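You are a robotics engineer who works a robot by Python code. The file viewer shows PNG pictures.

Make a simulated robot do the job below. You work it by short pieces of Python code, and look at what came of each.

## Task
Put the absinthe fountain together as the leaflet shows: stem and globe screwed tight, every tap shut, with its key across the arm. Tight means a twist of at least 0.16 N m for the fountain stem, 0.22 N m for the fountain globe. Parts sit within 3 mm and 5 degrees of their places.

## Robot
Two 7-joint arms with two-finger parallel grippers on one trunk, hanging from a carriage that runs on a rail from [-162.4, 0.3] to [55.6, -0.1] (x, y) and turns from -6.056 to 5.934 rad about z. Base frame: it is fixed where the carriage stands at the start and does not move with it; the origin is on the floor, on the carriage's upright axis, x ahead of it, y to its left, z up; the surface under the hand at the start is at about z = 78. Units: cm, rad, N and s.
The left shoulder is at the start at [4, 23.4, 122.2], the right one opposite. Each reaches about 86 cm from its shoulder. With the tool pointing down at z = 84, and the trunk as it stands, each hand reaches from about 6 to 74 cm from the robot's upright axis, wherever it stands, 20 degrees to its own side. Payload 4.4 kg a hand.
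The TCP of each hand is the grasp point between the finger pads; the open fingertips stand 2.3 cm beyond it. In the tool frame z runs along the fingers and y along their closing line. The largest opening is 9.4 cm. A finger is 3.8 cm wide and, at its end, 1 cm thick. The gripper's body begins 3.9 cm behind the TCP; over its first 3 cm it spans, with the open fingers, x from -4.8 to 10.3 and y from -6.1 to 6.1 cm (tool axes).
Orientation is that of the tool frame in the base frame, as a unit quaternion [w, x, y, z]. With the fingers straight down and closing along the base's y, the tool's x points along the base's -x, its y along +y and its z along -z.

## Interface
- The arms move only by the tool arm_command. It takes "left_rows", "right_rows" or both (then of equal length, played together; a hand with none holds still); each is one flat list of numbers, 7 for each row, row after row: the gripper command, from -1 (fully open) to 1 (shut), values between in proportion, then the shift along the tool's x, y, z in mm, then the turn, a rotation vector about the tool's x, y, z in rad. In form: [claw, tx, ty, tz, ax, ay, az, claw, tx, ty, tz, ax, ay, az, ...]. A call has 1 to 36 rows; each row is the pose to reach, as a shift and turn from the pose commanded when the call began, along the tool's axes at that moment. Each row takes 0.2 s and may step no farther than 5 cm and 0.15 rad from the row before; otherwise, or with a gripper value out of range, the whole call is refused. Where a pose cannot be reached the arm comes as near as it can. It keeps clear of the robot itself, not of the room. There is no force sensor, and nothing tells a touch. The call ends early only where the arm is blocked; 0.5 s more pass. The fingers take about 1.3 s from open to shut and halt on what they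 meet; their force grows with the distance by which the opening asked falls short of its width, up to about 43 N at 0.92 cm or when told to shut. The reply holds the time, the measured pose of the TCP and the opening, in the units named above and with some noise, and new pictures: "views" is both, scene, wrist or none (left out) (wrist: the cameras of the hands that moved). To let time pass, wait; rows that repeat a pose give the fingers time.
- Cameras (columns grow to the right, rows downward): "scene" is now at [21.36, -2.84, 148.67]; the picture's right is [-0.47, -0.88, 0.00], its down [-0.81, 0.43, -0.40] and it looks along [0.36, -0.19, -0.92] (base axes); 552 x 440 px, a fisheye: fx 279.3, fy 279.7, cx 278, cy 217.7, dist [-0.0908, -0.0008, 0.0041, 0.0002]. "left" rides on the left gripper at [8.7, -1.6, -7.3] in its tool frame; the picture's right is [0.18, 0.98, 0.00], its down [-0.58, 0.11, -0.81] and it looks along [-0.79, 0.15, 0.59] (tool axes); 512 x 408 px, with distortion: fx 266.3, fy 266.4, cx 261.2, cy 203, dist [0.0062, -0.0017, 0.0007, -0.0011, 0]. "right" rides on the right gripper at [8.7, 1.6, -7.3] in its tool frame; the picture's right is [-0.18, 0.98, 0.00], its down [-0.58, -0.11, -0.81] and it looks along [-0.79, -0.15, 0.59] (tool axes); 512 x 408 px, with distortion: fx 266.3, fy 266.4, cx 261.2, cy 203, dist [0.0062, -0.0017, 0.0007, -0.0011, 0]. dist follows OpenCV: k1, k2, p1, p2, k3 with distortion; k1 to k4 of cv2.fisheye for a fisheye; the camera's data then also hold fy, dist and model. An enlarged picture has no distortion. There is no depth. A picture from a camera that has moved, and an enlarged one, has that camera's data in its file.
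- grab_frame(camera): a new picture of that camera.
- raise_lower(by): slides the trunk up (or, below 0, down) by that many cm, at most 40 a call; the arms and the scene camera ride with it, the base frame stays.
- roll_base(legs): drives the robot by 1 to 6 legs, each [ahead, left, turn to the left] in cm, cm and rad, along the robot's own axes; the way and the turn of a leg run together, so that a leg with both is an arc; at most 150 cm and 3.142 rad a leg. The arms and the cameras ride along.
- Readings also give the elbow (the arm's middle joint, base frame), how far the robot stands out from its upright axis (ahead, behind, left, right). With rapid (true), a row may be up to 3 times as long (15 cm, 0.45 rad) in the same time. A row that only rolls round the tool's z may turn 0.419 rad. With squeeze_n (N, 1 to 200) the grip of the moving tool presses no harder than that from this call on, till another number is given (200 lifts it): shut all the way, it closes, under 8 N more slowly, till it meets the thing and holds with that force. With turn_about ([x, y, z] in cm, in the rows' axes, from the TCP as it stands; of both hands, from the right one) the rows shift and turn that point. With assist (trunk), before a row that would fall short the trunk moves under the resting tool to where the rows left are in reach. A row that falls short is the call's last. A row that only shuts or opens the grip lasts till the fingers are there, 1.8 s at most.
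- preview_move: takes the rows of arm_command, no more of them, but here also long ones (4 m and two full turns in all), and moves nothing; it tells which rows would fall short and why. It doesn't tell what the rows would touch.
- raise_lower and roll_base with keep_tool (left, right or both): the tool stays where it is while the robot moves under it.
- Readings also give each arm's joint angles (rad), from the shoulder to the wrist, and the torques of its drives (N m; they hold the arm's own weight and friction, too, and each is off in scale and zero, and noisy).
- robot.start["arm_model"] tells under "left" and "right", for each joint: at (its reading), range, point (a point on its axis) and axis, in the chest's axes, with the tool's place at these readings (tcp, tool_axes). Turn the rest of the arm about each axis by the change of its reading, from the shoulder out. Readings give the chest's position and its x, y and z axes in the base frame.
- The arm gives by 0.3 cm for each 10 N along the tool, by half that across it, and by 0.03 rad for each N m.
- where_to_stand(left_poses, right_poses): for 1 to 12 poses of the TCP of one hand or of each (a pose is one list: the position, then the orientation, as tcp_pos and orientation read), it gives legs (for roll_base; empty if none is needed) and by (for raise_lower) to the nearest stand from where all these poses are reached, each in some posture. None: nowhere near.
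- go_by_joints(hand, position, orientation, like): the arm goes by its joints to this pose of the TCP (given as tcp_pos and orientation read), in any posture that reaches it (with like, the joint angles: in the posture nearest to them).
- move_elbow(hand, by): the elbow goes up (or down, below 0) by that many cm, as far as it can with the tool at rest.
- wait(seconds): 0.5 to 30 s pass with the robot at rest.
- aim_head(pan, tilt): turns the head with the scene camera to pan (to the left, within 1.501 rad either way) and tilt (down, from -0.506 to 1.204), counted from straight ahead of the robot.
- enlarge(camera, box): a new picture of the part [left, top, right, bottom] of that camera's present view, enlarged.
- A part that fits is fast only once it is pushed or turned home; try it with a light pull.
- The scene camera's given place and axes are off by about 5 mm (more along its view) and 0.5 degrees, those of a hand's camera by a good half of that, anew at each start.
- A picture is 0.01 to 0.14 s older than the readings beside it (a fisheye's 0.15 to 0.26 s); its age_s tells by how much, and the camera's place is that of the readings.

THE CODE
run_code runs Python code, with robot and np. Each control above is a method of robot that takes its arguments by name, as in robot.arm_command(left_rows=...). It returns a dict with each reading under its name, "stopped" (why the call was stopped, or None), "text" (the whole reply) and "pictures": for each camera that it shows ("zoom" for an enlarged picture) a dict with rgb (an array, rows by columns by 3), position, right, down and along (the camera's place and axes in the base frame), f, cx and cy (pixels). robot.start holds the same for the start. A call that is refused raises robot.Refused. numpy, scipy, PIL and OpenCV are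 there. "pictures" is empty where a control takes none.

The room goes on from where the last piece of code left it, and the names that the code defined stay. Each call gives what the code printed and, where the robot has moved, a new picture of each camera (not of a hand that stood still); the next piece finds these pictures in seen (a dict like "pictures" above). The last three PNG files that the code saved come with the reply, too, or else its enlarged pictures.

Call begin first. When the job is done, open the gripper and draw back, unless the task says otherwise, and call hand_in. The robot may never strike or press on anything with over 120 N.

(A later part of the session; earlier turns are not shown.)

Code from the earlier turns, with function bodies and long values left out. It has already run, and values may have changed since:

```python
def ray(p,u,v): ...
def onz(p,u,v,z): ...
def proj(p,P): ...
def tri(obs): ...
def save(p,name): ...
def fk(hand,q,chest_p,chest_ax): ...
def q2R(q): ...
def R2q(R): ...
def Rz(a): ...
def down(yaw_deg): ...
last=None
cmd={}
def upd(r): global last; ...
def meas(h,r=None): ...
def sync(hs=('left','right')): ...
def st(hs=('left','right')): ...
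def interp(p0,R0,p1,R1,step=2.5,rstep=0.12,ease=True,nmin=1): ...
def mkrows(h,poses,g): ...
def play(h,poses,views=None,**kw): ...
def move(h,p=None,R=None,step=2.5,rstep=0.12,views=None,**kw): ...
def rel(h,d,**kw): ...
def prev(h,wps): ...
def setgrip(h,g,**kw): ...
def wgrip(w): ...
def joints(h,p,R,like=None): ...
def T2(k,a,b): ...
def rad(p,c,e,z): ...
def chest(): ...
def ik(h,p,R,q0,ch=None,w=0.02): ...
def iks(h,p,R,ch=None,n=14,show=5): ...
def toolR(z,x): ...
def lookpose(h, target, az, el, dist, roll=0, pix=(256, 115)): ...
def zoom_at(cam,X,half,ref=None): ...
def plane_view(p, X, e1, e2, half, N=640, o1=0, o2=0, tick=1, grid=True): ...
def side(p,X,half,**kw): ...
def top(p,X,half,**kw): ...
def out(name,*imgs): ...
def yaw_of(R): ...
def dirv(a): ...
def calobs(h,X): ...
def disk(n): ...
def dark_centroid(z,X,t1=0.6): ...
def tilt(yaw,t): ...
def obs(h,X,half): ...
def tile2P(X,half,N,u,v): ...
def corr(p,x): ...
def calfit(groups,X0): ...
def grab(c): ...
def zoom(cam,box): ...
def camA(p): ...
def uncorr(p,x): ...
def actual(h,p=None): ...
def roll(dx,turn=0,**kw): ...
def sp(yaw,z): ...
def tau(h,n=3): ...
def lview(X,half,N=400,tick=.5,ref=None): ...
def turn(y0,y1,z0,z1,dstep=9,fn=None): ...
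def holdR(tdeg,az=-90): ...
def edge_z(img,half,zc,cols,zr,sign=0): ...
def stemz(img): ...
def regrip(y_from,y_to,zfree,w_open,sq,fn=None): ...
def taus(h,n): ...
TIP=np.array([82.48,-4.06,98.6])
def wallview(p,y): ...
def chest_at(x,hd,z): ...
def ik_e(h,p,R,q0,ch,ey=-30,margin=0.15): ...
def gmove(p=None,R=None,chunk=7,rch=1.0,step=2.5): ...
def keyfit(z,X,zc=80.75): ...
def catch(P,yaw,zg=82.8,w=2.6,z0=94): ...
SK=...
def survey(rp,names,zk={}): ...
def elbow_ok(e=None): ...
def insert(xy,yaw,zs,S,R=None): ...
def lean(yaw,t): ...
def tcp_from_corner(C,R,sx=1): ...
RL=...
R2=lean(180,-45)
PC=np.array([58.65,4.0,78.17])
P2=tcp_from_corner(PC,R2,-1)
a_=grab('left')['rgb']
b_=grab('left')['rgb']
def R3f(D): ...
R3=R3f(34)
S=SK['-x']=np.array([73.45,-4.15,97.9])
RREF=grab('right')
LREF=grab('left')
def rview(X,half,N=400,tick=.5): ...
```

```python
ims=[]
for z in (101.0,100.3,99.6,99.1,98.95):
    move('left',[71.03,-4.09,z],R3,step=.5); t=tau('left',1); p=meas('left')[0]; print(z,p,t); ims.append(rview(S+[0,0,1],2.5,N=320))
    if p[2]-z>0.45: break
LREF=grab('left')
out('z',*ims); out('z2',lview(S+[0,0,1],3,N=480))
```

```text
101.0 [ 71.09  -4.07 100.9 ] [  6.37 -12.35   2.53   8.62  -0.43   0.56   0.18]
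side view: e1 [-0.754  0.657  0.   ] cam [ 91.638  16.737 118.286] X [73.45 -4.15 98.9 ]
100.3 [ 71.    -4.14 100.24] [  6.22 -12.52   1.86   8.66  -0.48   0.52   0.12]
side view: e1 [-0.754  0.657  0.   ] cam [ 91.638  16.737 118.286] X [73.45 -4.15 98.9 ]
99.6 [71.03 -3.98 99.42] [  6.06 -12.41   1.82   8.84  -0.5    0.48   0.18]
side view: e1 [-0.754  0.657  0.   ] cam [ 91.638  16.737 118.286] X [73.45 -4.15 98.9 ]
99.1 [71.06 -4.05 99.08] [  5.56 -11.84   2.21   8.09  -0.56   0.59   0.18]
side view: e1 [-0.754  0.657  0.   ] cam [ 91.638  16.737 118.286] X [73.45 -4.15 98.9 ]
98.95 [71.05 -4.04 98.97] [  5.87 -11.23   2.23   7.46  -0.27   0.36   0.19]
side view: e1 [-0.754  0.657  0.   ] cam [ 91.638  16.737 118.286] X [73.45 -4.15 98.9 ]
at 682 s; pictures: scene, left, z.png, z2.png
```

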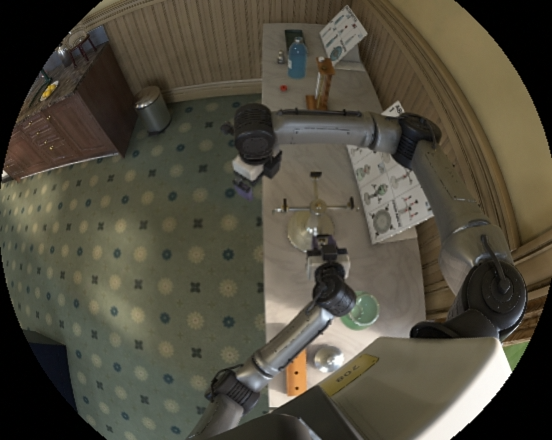

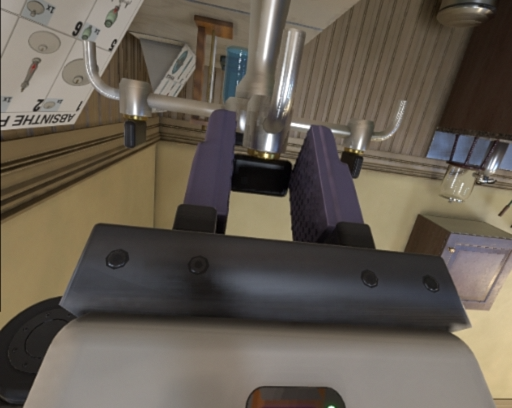

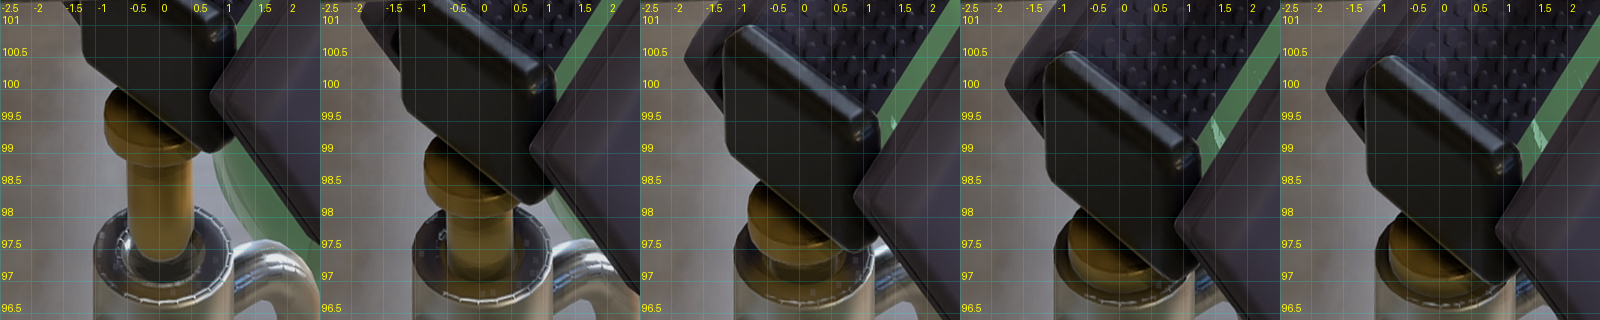

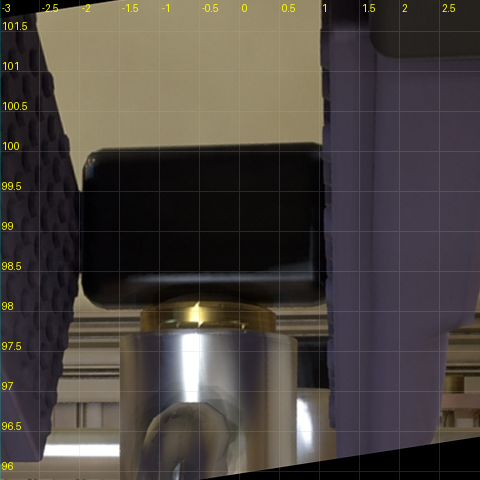

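```python
rel('left',[0,0,0.2]); upd(robot.wait(seconds=.5))
setgrip('left',wgrip(5.2)); upd(robot.wait(seconds=.5)); a_=rview(S+[0,0,1],2.5,N=400)
rel('left',[-3,0,2],step=.8); rel('left',[-7,0,3],step=1.5); move('left',[58,14,106],R3); setgrip('left',-1)
b_=rview(S+[0,0,1],2.5,N=400)
gmove([88,4,113],down(200)); gmove([90,-3,113],down(180)); upd(robot.wait(seconds=.5)); st()
rp=grab('right'); out('z',a_,b_)
out('z2',*survey(rp,['+y','-x','-y'],{'+y':99.8,'-x':99.8,'-y':99.8}))
```

```text
side view: e1 [-0.754  0.657  0.   ] cam [ 91.638  16.737 118.286] X [73.45 -4.15 98.9 ]
side view: e1 [-0.754  0.657  0.   ] cam [ 91.638  16.737 118.286] X [73.45 -4.15 98.9 ]
left p [ 57.93  14.06 106.03] dp [-0.07  0.06  0.03] dr [-0.    -0.004  0.   ] w 9.39 elbow [22.68, 36.12, 104.8] 
   q [0.143, 0.433, -1.25, 2.37, -0.393, -1.269, 0.777] tau [5.23, -0.77, 3.24, 8.01, -0.45, 0.57, 0.18]
right p [ 89.89  -3.14 112.8 ] dp [-0.11 -0.14 -0.2 ] dr [0.002 0.004 0.004] w 9.4 elbow [81.54, -34.88, 128.44] 
   q [0.92, 1.068, -1.054, 1.983, 1.274, -1.625, -1.744] tau [9.59, 5.02, 12.17, 1.83, -0.05, 0.16, -0.17]
at 697 s; pictures: scene, right, left, z.png, z2.png
```

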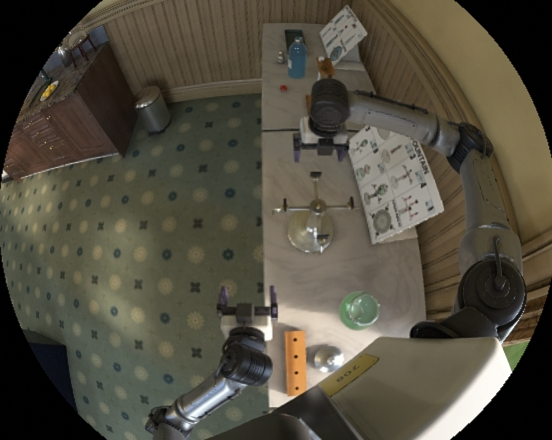

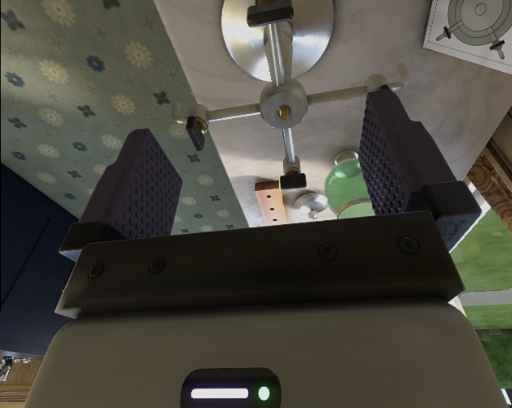

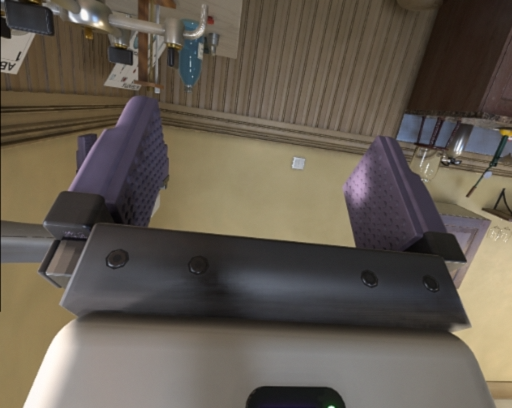

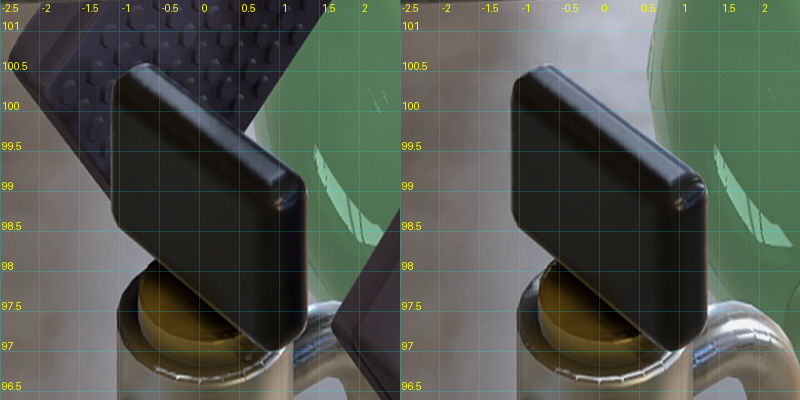

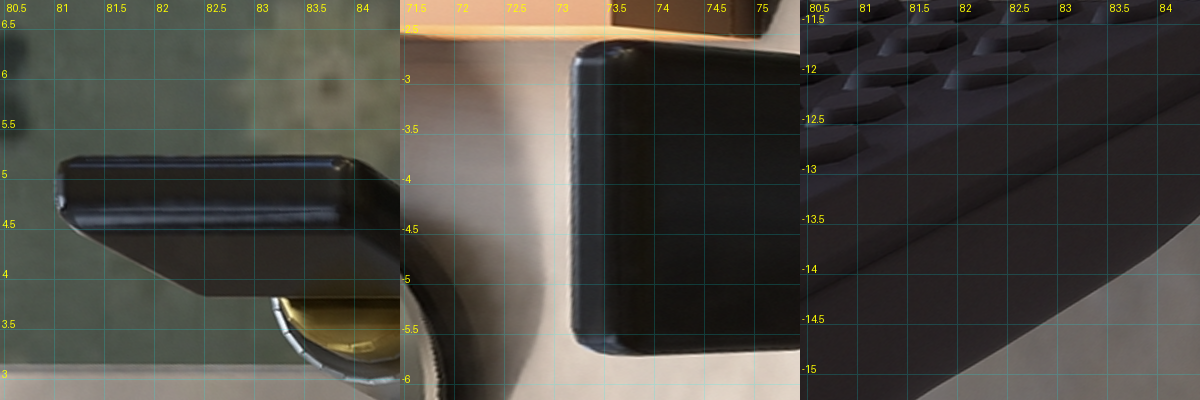

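```python
move('left',[58,34,108],R3)
_,LR=lookpose('left',TIP,-65,-5,40,-70)
q,e,m,pts=ik('left',np.array([62,36,104.]),LR,[0.98,0.5,-1.83,1.6,-2.17,-0.52,1.29]); print(q,e,m)
joints('left',[62,36,104],LR,q)
gmove([88,4,113],down(120)); gmove([88,4,113],down(60)); upd(robot.move_elbow(hand='right',by=-3)); st()
roll(-42,turn=0.15); st(['right'])
G=np.array([54.2,-15.8,92.7]); OG=[]
gmove([50,-8,106],down(30)); 
for yaw,d in ((0,4),(90,2),(180,2)):
    p=G-d*dirv(yaw); p[2]=103
    if not gmove(p,down(yaw),chunk=5): break
    OG.append(obs('right',G,6.5)); print(yaw,last['right_elbow'],last['right_joint angles'])
out('z',*[top(o['z'],G,5.5,N=550,tick=1) for o in OG])
```

```text
[ 0.911  0.937 -1.824  1.81  -2.167 -0.632  1.172] 1.0846337302473218e-05 0.694894671662897
left p [ 61.93  35.99 103.93] dp [-0.07 -0.01 -0.07] dr [0.002 0.003 0.004] w 9.39 elbow [24.97, 55.81, 123.9] 
   q [0.904, 0.939, -1.813, 1.813, -2.168, -0.621, 1.169] tau [13.73, 6.39, 7.6, 4.16, 0.02, -1.0, 0.16]
right p [ 87.96   3.95 112.97] dp [-0.04 -0.05 -0.03] dr [ 0.003 -0.001  0.002] w 9.4 elbow [81.32, -26.69, 120.87] 
   q [0.763, 0.778, -0.789, 1.944, 1.096, -1.878, 0.393] tau [11.59, 3.94, 10.13, 3.55, -0.18, 0.13, -0.02]
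[-7.97, 0.09, 0.729]
right p [ 44.89  12.38 112.99] dp [-0.123 -0.061  0.037] dr [-0.     0.    -0.001] w 9.4 elbow [42.96, -18.8, 120.56] 
   q [0.763, 0.78, -0.791, 1.944, 1.096, -1.878, 0.393] tau [11.28, 2.96, 10.0, 3.47, -0.06, 0.06, -0.04]
elbow [38.75, -37.63, 130.21] -> [40.42, -36.97, 133.53]
elbow near wall, halted
elbow [38.93, -39.25, 135.59] -> [40.95, -37.54, 138.13]
elbow near wall, halted
Traceback (most recent call last):
  File "code76", line 14, in <module>
    out('z',*[top(o['z'],G,5.5,N=550,tick=1) for o in OG])
    ~~~^^^^^^^^^^^^^^^^^^^^^^^^^^^^^^^^^^^^^^^^^^^^^^^^^^^
  File "code13", line 31, in out
    def out(name,*imgs): Image.fromarray(np.hstack(imgs)).save(name+'.png')
                                         ~~~~~~~~~^^^^^^
ValueError: need at least one array to concatenate
at 727 s; pictures: scene, right, left
```

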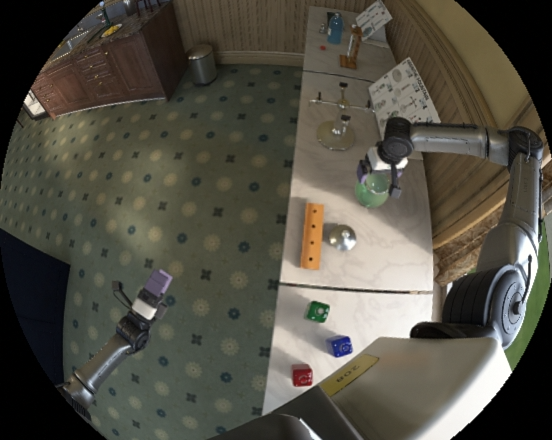

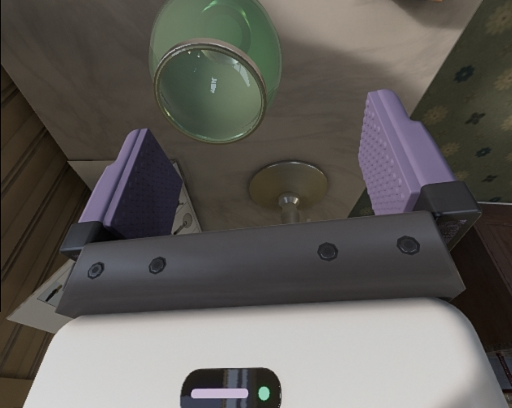

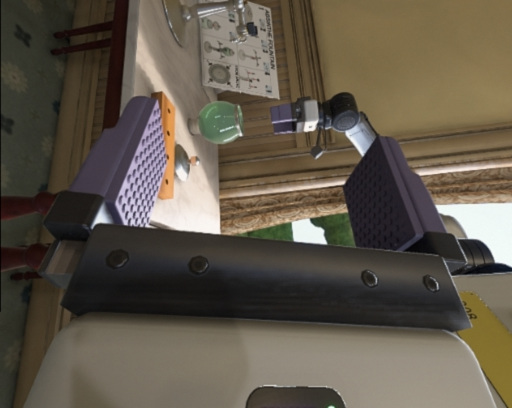

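```python
def lift(by):
    upd(robot.raise_lower(by=by))
    for h in ('left','right'): cmd[h]=actual(h)
roll(-6); lift(11); st(['right'])
OG=[]
for yaw,d in ((0,3),(90,1),(180,1)):
    p=G-d*dirv(yaw); p[2]=102
    if not gmove(p,down(yaw),chunk=5): break
    OG.append(obs('right',G,6.5)); print(yaw,last['right_elbow'],last['right_joint angles'])
out('z',*[top(o['z'],G,5.5,N=550,tick=1) for o in OG])
```

```text
[-13.83, 0.14, 0.729]
right p [ 44.05 -12.   115.3 ] dp [ 0.015 -0.013 -0.133] dr [ 0.003 -0.002 -0.   ] w 9.4 elbow [34.54, -37.56, 149.3] 
   q [1.681, 1.454, -2.285, 1.983, 1.311, -1.018, 1.066] tau [6.26, -1.44, 9.93, 1.0, -0.09, -0.02, -0.21]
0 [37.58, -31.44, 143.28] [1.225, 1.237, -2.114, 1.466, 1.527, -0.696, 1.007]
90 [37.92, -30.92, 142.69] [1.194, 1.216, -2.066, 1.342, 1.644, -0.714, -0.717]
180 [38.25, -30.2, 142.06] [1.166, 1.192, -2.014, 1.302, 1.651, -0.744, -2.307]
at 746 s; pictures: scene, right, left, z.png
```

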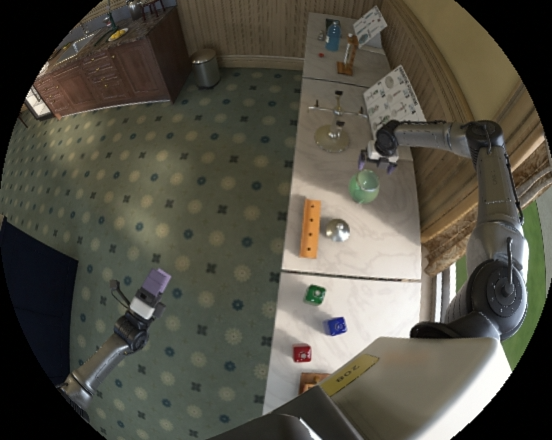

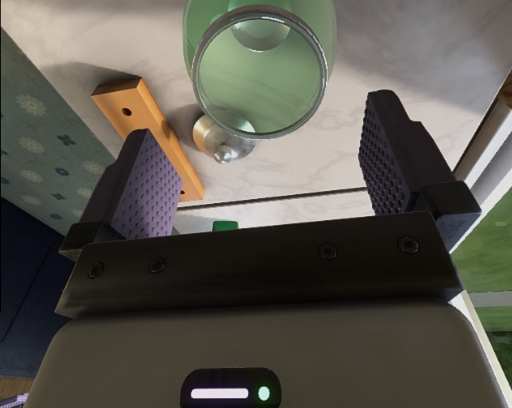

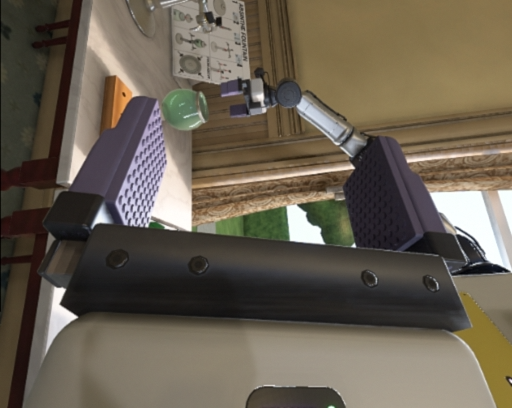

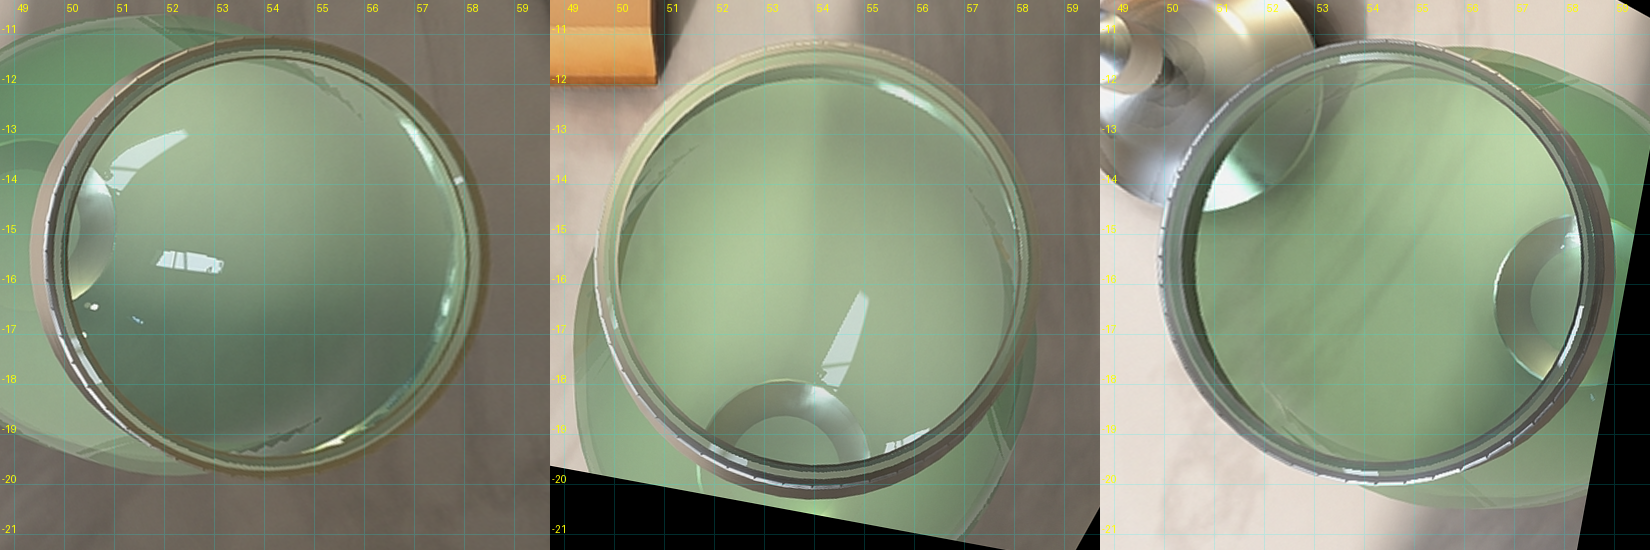

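```python
G=np.array([54.15,-15.52,92.9])
LP,LR=lookpose('left',G,-45,-6,62,-70); print(LP,ik('left',LP,LR,last['left_joint angles'])[:3])
move('left',LP,LR); upd(robot.wait(seconds=.5)); LREF=grab('left')
gmove([G[0],G[1],98],down(180)); move('right',[G[0],G[1],95.6],down(180),step=.7); upd(robot.wait(seconds=.5)); st(['right'])
rp=grab('right'); z_=zoom_at('right',G,7,rp)
out('z',top(z_,[G[0],G[1],92.55],6,N=720,tick=1),lview(G,7,N=720,tick=1))
```

```text
[16.258 18.14  98.029] (array([ 0.394,  0.329, -1.6  ,  1.363, -1.898, -0.682,  0.545]), np.float64(3.670634106164294e-05), np.float64(0.7307194661833445))
right p [ 54.3  -15.36  95.67] dp [0.15 0.16 0.07] dr [0.    0.002 0.002] w 9.4 elbow [38.32, -26.85, 137.73] 
   q [1.009, 1.059, -1.998, 1.126, 1.738, -0.628, -2.37] tau [8.71, 6.13, 6.18, -3.09, -0.1, 0.06, -0.01]
at 753 s; pictures: scene, right, left, z.png
```

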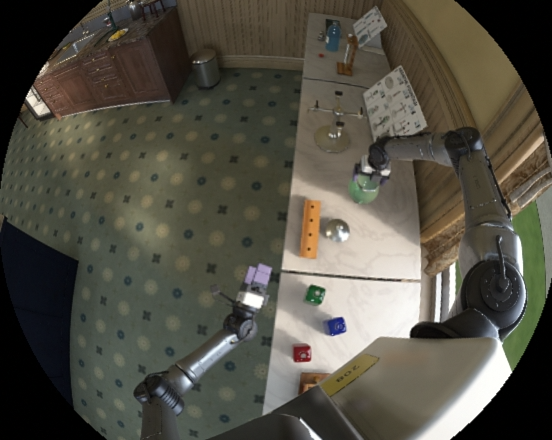

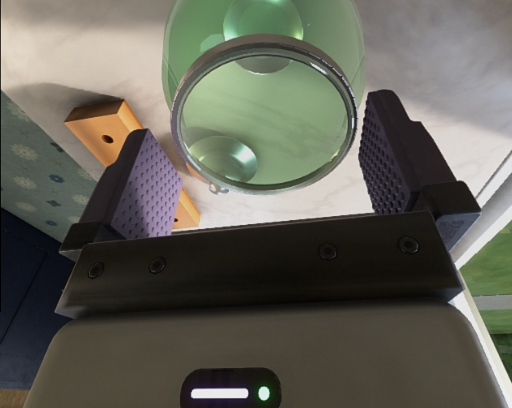

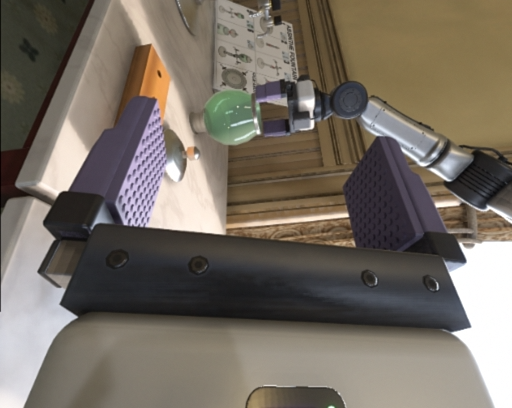

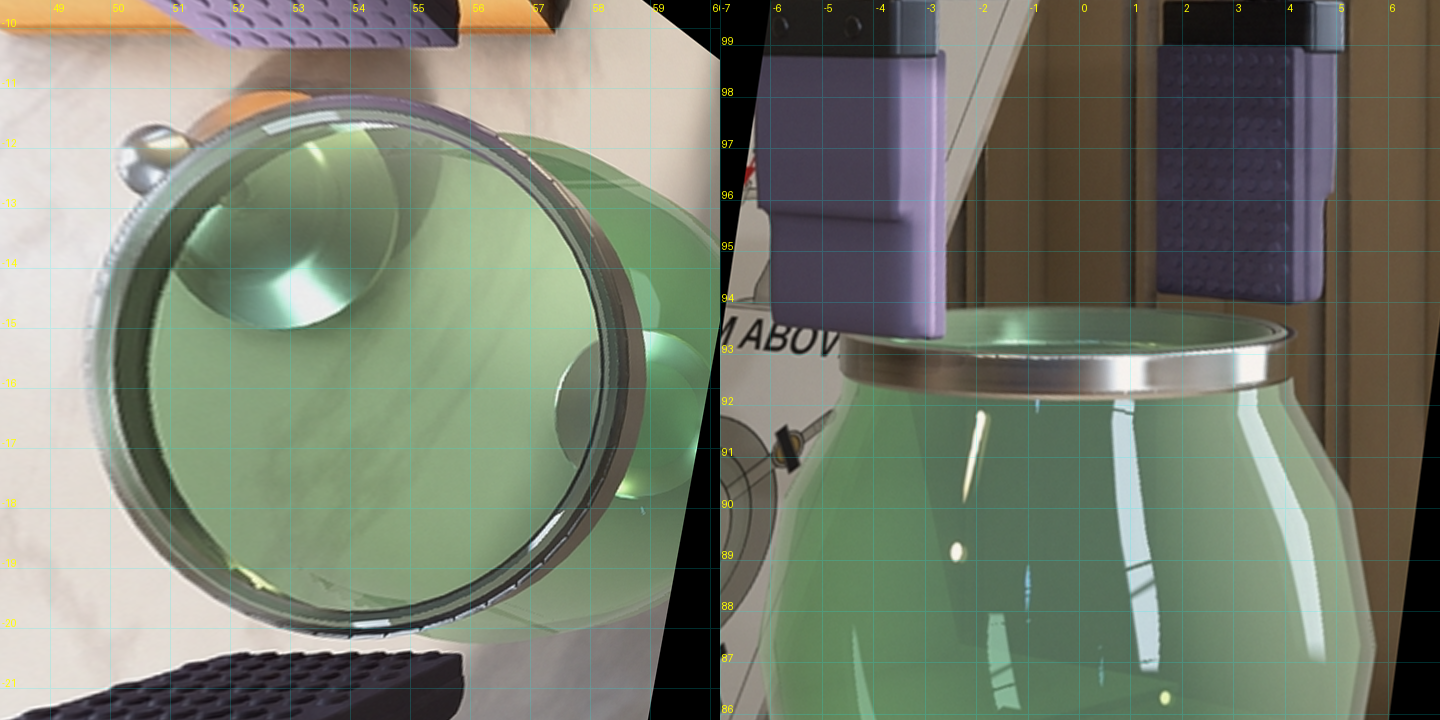

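```python
gx,gy=54.05,-15.67
for z in (95.6,95.1,94.7,94.25):
    move('right',[gx,gy,z],down(180),step=.3); t=tau('right',1); print(z,meas('right')[0],t)
    if meas('right')[0][2]-z>0.3: break
rp=grab('right'); z_=zoom_at('right',G,7,rp)
out('z',top(z_,[G[0],G[1],92.55],6,N=720,tick=1),lview(G,7,N=720,tick=1))
```

```text
95.6 [ 54.16 -15.68  95.62] [ 8.7   5.79  6.44 -3.04 -0.21  0.   -0.19]
95.1 [ 53.99 -15.47  95.06] [ 8.68  7.19  5.71 -2.95 -0.18  0.02  0.  ]
94.7 [ 54.11 -15.67  94.83] [ 8.3   6.76  5.71 -3.38 -0.09  0.16 -0.09]
94.25 [ 54.13 -15.45  94.33] [ 8.38  6.69  5.68 -3.13 -0.2   0.06 -0.16]
at 759 s; pictures: scene, right, z.png
```

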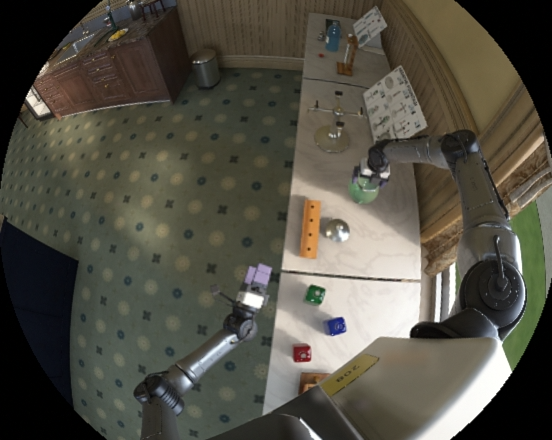

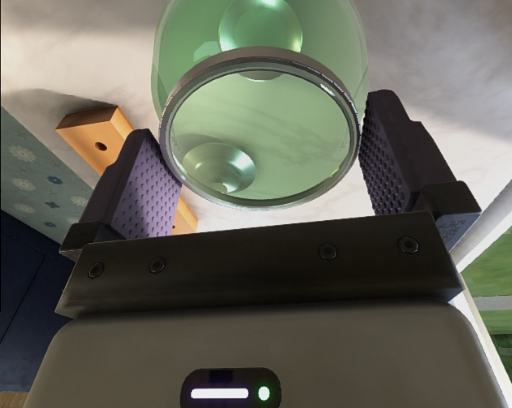

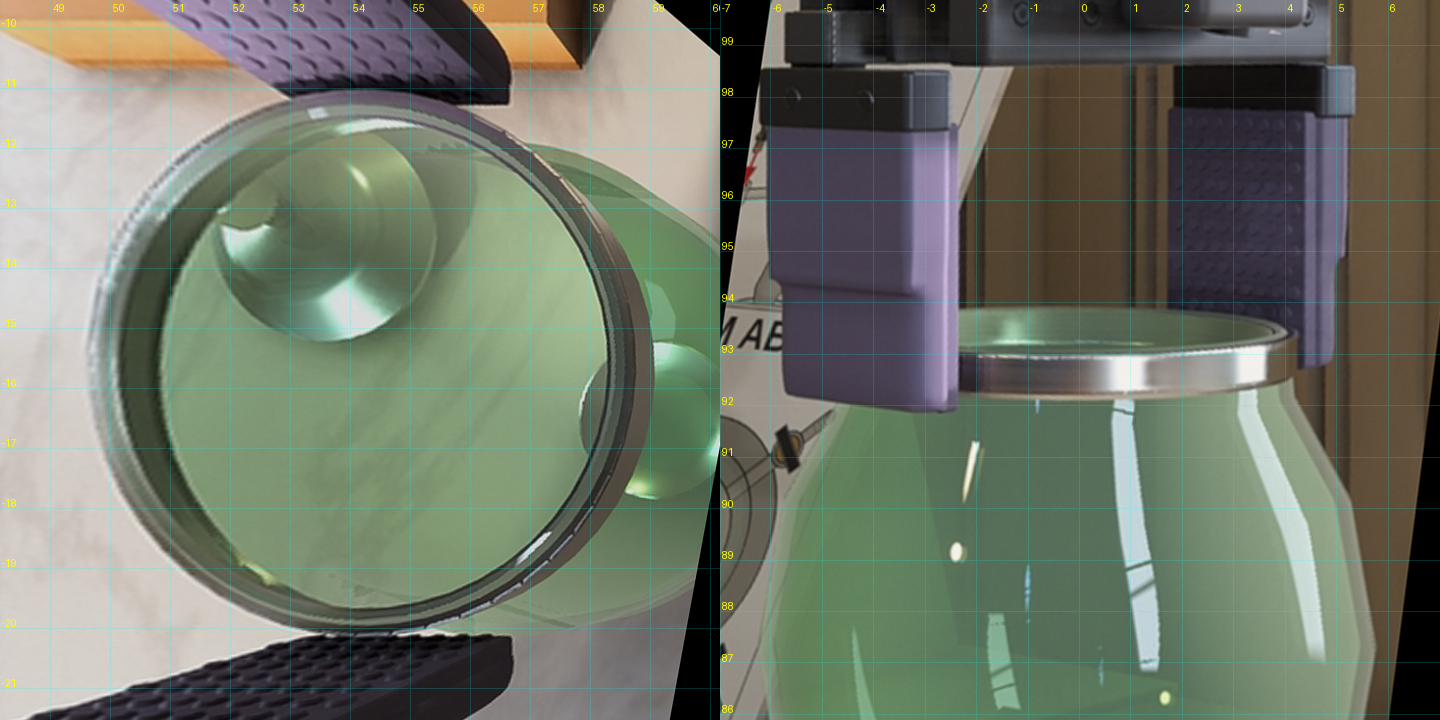

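```python
setgrip('right',1,squeeze_n=25); upd(robot.wait(seconds=.8)); st(['right']); t0=tau('right',3)
a_=lview(G-[0,0,6],10,N=700,tick=1)
rel('right',[0,0,1.0],step=.3); t1=tau('right',4); st(['right']); print(t1-t0)
out('z',a_,lview(G-[0,0,6],10,N=700,tick=1))
```

```text
right p [ 54.1  -15.49  94.33] dp [0.05 0.18 0.08] dr [-0.002  0.002  0.002] w 8.88 elbow [38.01, -26.38, 137.14] 
   q [0.969, 1.035, -1.979, 1.082, 1.763, -0.613, -2.4] tau [8.86, 6.43, 6.45, -3.11, -0.17, 0.12, 0.02]
right p [ 54.19 -15.53  95.37] dp [0.14 0.14 0.12] dr [ 0.    -0.     0.004] w 8.88 elbow [37.98, -26.84, 137.68] 
   q [0.993, 1.059, -1.983, 1.122, 1.735, -0.625, -2.374] tau [9.69, 6.59, 6.7, -3.41, -0.13, 0.05, -0.01]
[ 0.987 -0.181  1.395  0.322  0.025 -0.048  0.061]
at 766 s; pictures: scene, right, z.png
```

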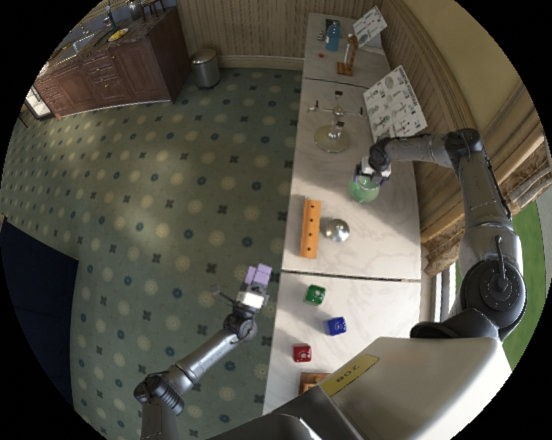

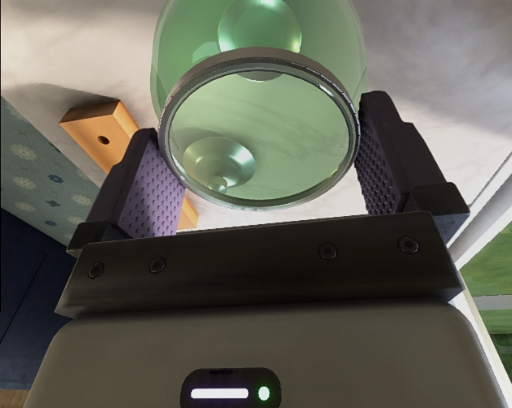

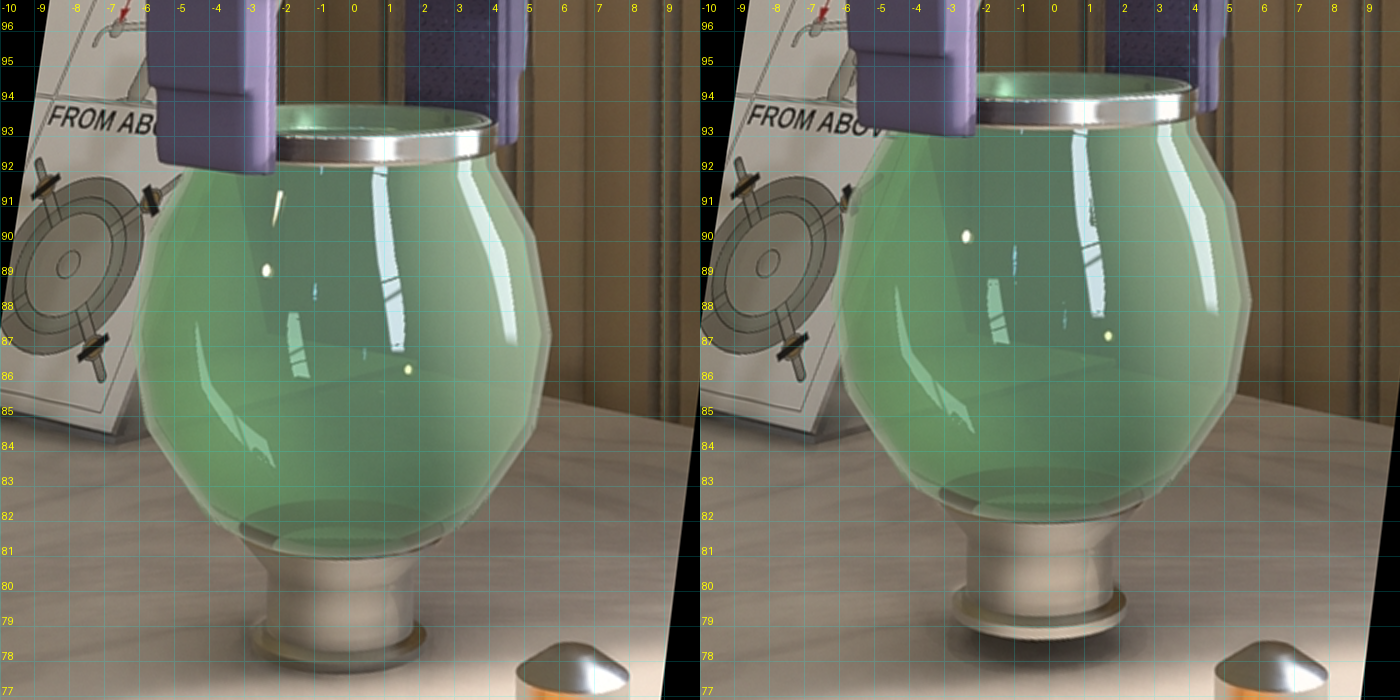

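```python
gmove([54,-15.6,101],None,step=1.2); gmove([52,-4,108],None,step=1.5,chunk=8); 
move('left',[18,32,104],None)
lift(3); gmove([48,-2,120],None,step=1.5,chunk=8); st(['right'])
roll(20); st(['right']); a_=grab('right')['rgb']
roll(14); st(['right']); out('z',a_,grab('right')['rgb'])
```

```text
right p [ 47.88  -2.   120.08] dp [-0.12  0.    0.08] dr [ 0.001 -0.002  0.001] w 8.88 elbow [39.22, -29.81, 151.31] 
   q [1.501, 1.218, -1.981, 1.817, 1.422, -1.119, -1.777] tau [10.69, 1.03, 12.98, -0.66, -0.17, 0.05, 0.0]
[6.22, 0.24, 0.731]
right p [ 67.86  -1.98 120.18] dp [0.169 0.186 0.1  ] dr [ 0.    -0.002  0.   ] w 8.88 elbow [58.9, -30.13, 151.15] 
   q [1.503, 1.216, -1.981, 1.817, 1.422, -1.119, -1.777] tau [10.51, 0.51, 12.78, 0.12, 0.01, 0.19, -0.06]
[19.84, 0.13, 0.728]
right p [ 81.65  -2.06 120.02] dp [-0.012 -0.025 -0.214] dr [-0.    -0.002  0.002] w 8.88 elbow [72.61, -29.6, 151.04] 
   q [1.503, 1.216, -1.981, 1.817, 1.422, -1.119, -1.777] tau [10.11, 0.42, 13.93, -0.36, 0.0, 0.09, -0.18]
at 781 s; pictures: scene, right, left, z.png
```

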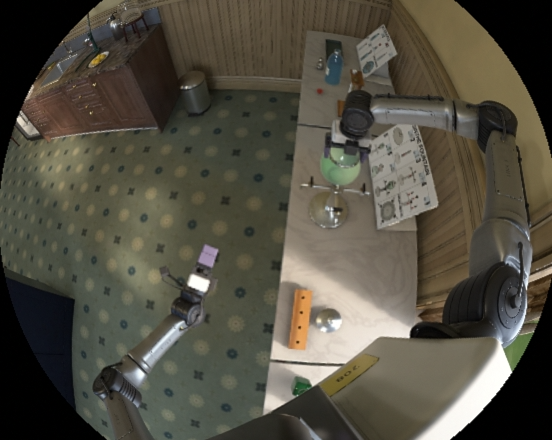

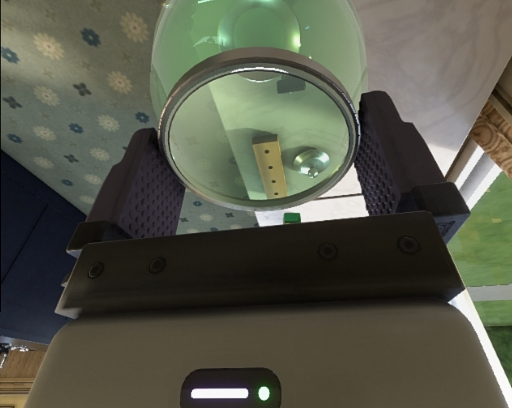

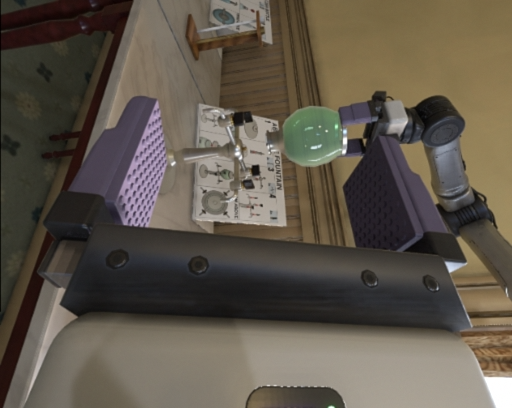

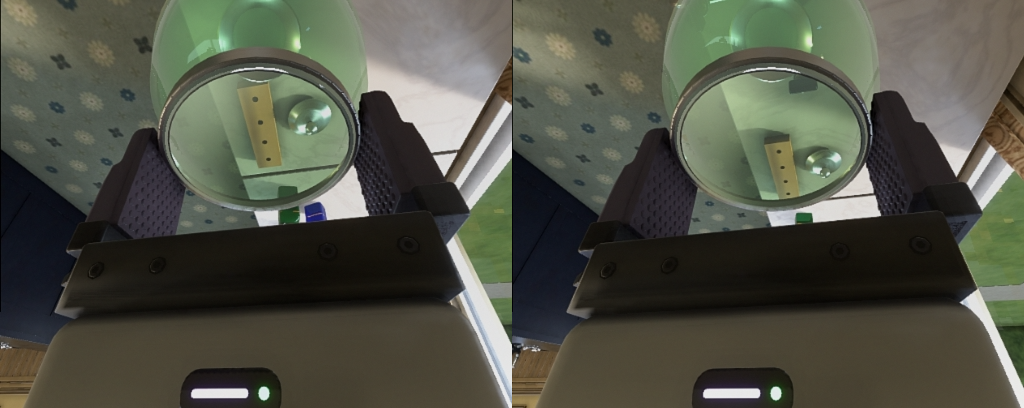

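```python
TIP=np.array([82.44,-4.15,98.7])
gmove([TIP[0],TIP[1],118],None,step=1); gmove(None,down(228)); move('right',[TIP[0],TIP[1],115.9],None,step=.6); st(['right'])
VP={}
for az,d in ((-65,47),(-25,43)):
    VP[az]=lookpose('left',TIP+[0,0,2],az,-5,d,-70); print(VP[az][0],ik('left',*VP[az],last['left_joint angles'])[:3])
def twoview(X,half,N,order=(-25,-65),tick=.5):
    global LREF
    ims=[]
    for az in order:
        move('left',*VP[az]); upd(robot.wait(seconds=.5)); LREF=grab('left'); ims.append(lview(X,half,N=N,tick=tick)); 
        big.append(lview(TIP+[0,0,7],12,N=600,tick=1))
    return ims
big=[]; out('z',*twoview(TIP+[0,0,0.5],4,640)); out('z2',*big)
```

```text
right p [ 82.52  -4.22 115.66] dp [ 0.08 -0.07 -0.24] dr [-0.003  0.003 -0.002] w 8.88 elbow [73.25, -29.83, 149.26] 
   q [1.428, 1.208, -2.016, 1.742, 1.405, -1.018, -2.658] tau [10.1, 1.15, 12.45, -0.02, -0.09, 0.15, -0.06]
[ 64.626  26.971 103.638] (array([ 0.842,  0.036, -2.   ,  0.71 , -2.232, -0.869,  1.505]), np.float64(9.398894184905675e-05), np.float64(0.4374006075592501))
[ 52.401   6.555 103.289] (array([ 0.138,  0.024, -1.455,  1.253, -1.72 , -0.906,  0.099]), np.float64(3.0033699252237803e-05), np.float64(0.4254979926981392))
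at 793 s; pictures: scene, right, left, z.png, z2.png
```

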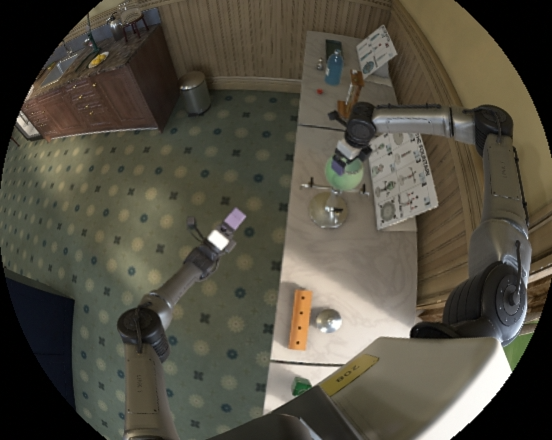

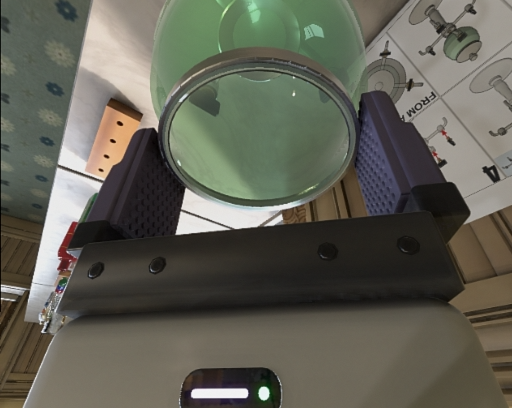

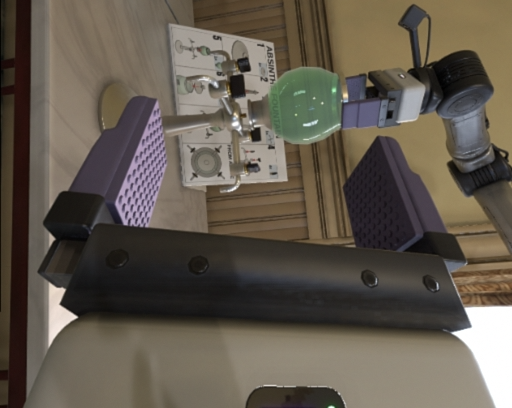

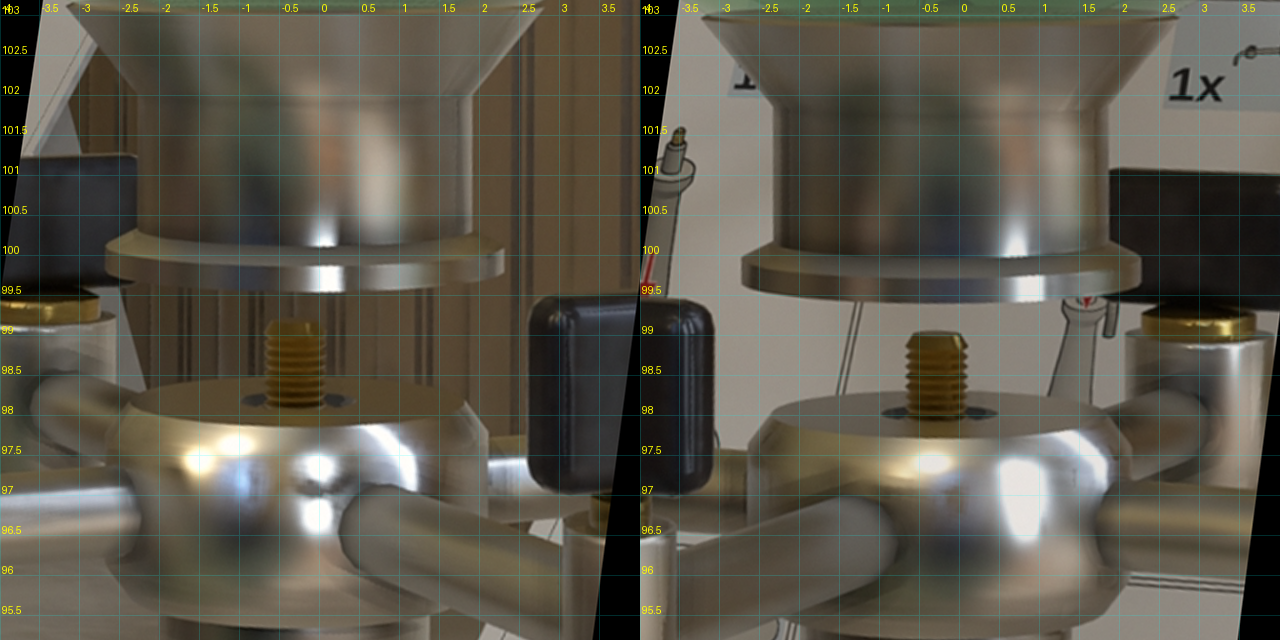

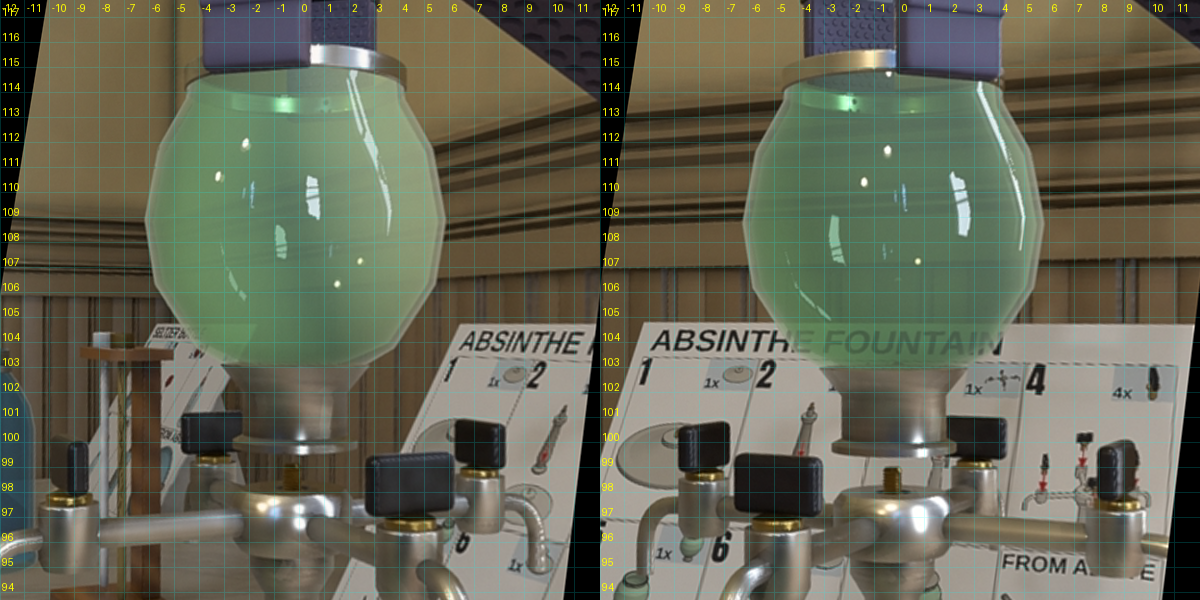

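```python
AX=np.array([82.44,-4.03]); TL=np.eye(3)
HV=TIP+[0,0,-0.2]
ims=[]
for z in (115.6,115.2,114.9,114.7,114.55):
    move('right',*sp(228,z),step=.25); t=tau('right',2); print(z,meas('right')[0],t); ims.append(lview(HV,3.2,N=320))
    if meas('right')[0][2]-z>0.2: break
out('z',*ims)
```

```text
115.6 [ 82.48  -4.08 115.35] [10.57   1.295 12.19   0.195 -0.105  0.065 -0.01 ]
115.2 [ 82.5   -4.11 115.08] [10.64   1.56  12.255 -0.2   -0.04  -0.005 -0.075]
114.9 [ 82.31  -4.03 114.77] [10.075  1.72  11.91  -0.04  -0.08  -0.02  -0.09 ]
114.7 [ 82.44  -4.12 114.61] [10.58   2.42  12.5    0.29   0.06  -0.12  -0.075]
114.55 [ 82.45  -4.1  114.61] [ 9.575  1.225 11.18   0.33  -0.005  0.045 -0.07 ]
at 803 s; pictures: scene, right, z.png
```

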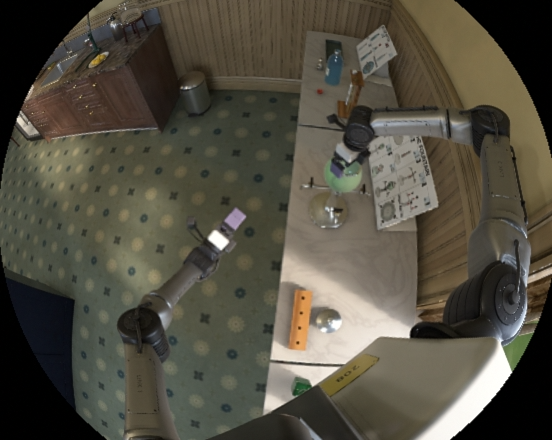

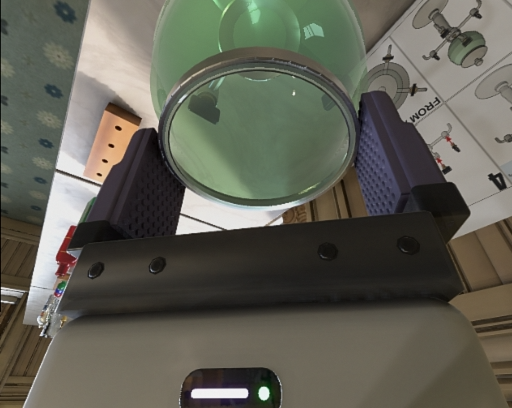

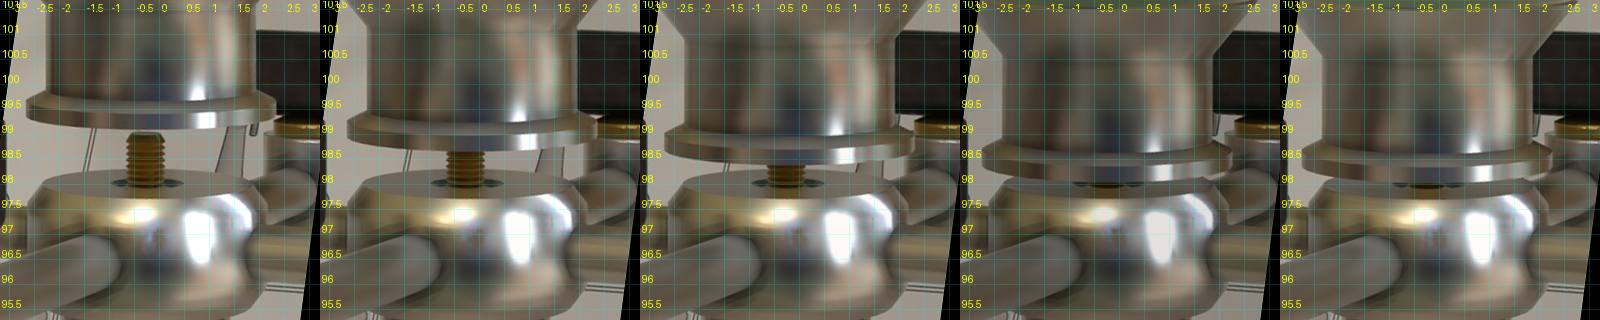

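```python
def footz(img,half=3.2): 
    N=img.shape[0]; return edge_z(img,half,HV[2],(int(N*.42),int(N*.5)),(97.7,98.2))
def stroke(y,z,yend,dy,thr,n=2,dstep=7.5):
    global ims
    ims=[]
    while y-dy>=yend-1e-6:
        ok=turn(y,y-dy,z,z-0.15*dy/360,dstep=dstep); y-=dy; z-=0.15*dy/360
        t=taus('right',n); ims.append(lview(HV,3.2,N=512))
        print(y,round(z,2),meas('right')[0],round((yaw_of(meas('right')[1])-y+180)%360-180,2),t,t.mean().round(3),footz(ims[-1]),last['right_elbow'],last['right_joint angles'][6],last['right_gripper_width'])
        if not ok or t.mean()>thr or not elbow_ok(): break
    return y,z
z=114.35; move('right',*sp(228,z),step=.2)
y,z=stroke(228,z,-72,30,0.08)
out('z',*ims[::-1][::4][::-1])
```

```text
198 114.34 [ 82.45  -4.08 114.6 ] 0.06 [-0.06 -0.01 -0.08] -0.05 97.702 [72.9, -29.48, 149.17] -2.136 8.88
168 114.32 [ 82.4   -3.97 114.61] -0.06 [ 0.03 -0.11  0.01] -0.023 97.7 [72.7, -29.5, 148.91] -1.611 8.88
138 114.31 [ 82.42  -3.93 114.6 ] -0.09 [ 0.07 -0.04 -0.05] -0.007 97.698 [72.44, -29.67, 148.15] -1.091 8.88
108 114.3 [ 82.45  -3.91 114.59] 0.23 [ 0.01 -0.01 -0.11] -0.037 97.695 [73.1, -29.67, 148.37] -0.569 8.88
78 114.29 [ 82.59  -3.89 114.57] -0.02 [-0.08 -0.15 -0.09] -0.107 97.689 [72.57, -29.58, 148.7] -0.045 8.88
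48 114.27 [ 82.62  -3.92 114.56] -0.1 [-0.03  0.02 -0.05] -0.02 97.949 [72.47, -30.18, 147.75] 0.478 8.88
18 114.26 [ 82.42  -3.98 114.51] -0.17 [-0.08  0.03 -0.07] -0.04 97.934 [72.47, -30.18, 147.75] 1.004 8.88
-12 114.25 [ 82.42  -4.03 114.5 ] -0.06 [-0.1  -0.04 -0.03] -0.057 97.932 [72.58, -30.36, 147.49] 1.524 8.88
-42 114.24 [ 82.53  -4.12 114.42] 0.06 [-0.06 -0.19 -0.14] -0.13 97.908 [72.37, -30.2, 147.58] 2.042 8.88
-72 114.22 [ 82.5   -4.13 114.41] 0.23 [-0.04  0.01 -0.05] -0.027 98.203 [72.2, -30.3, 147.48] 2.566 8.88
at 825 s; pictures: scene, right, z.png
```

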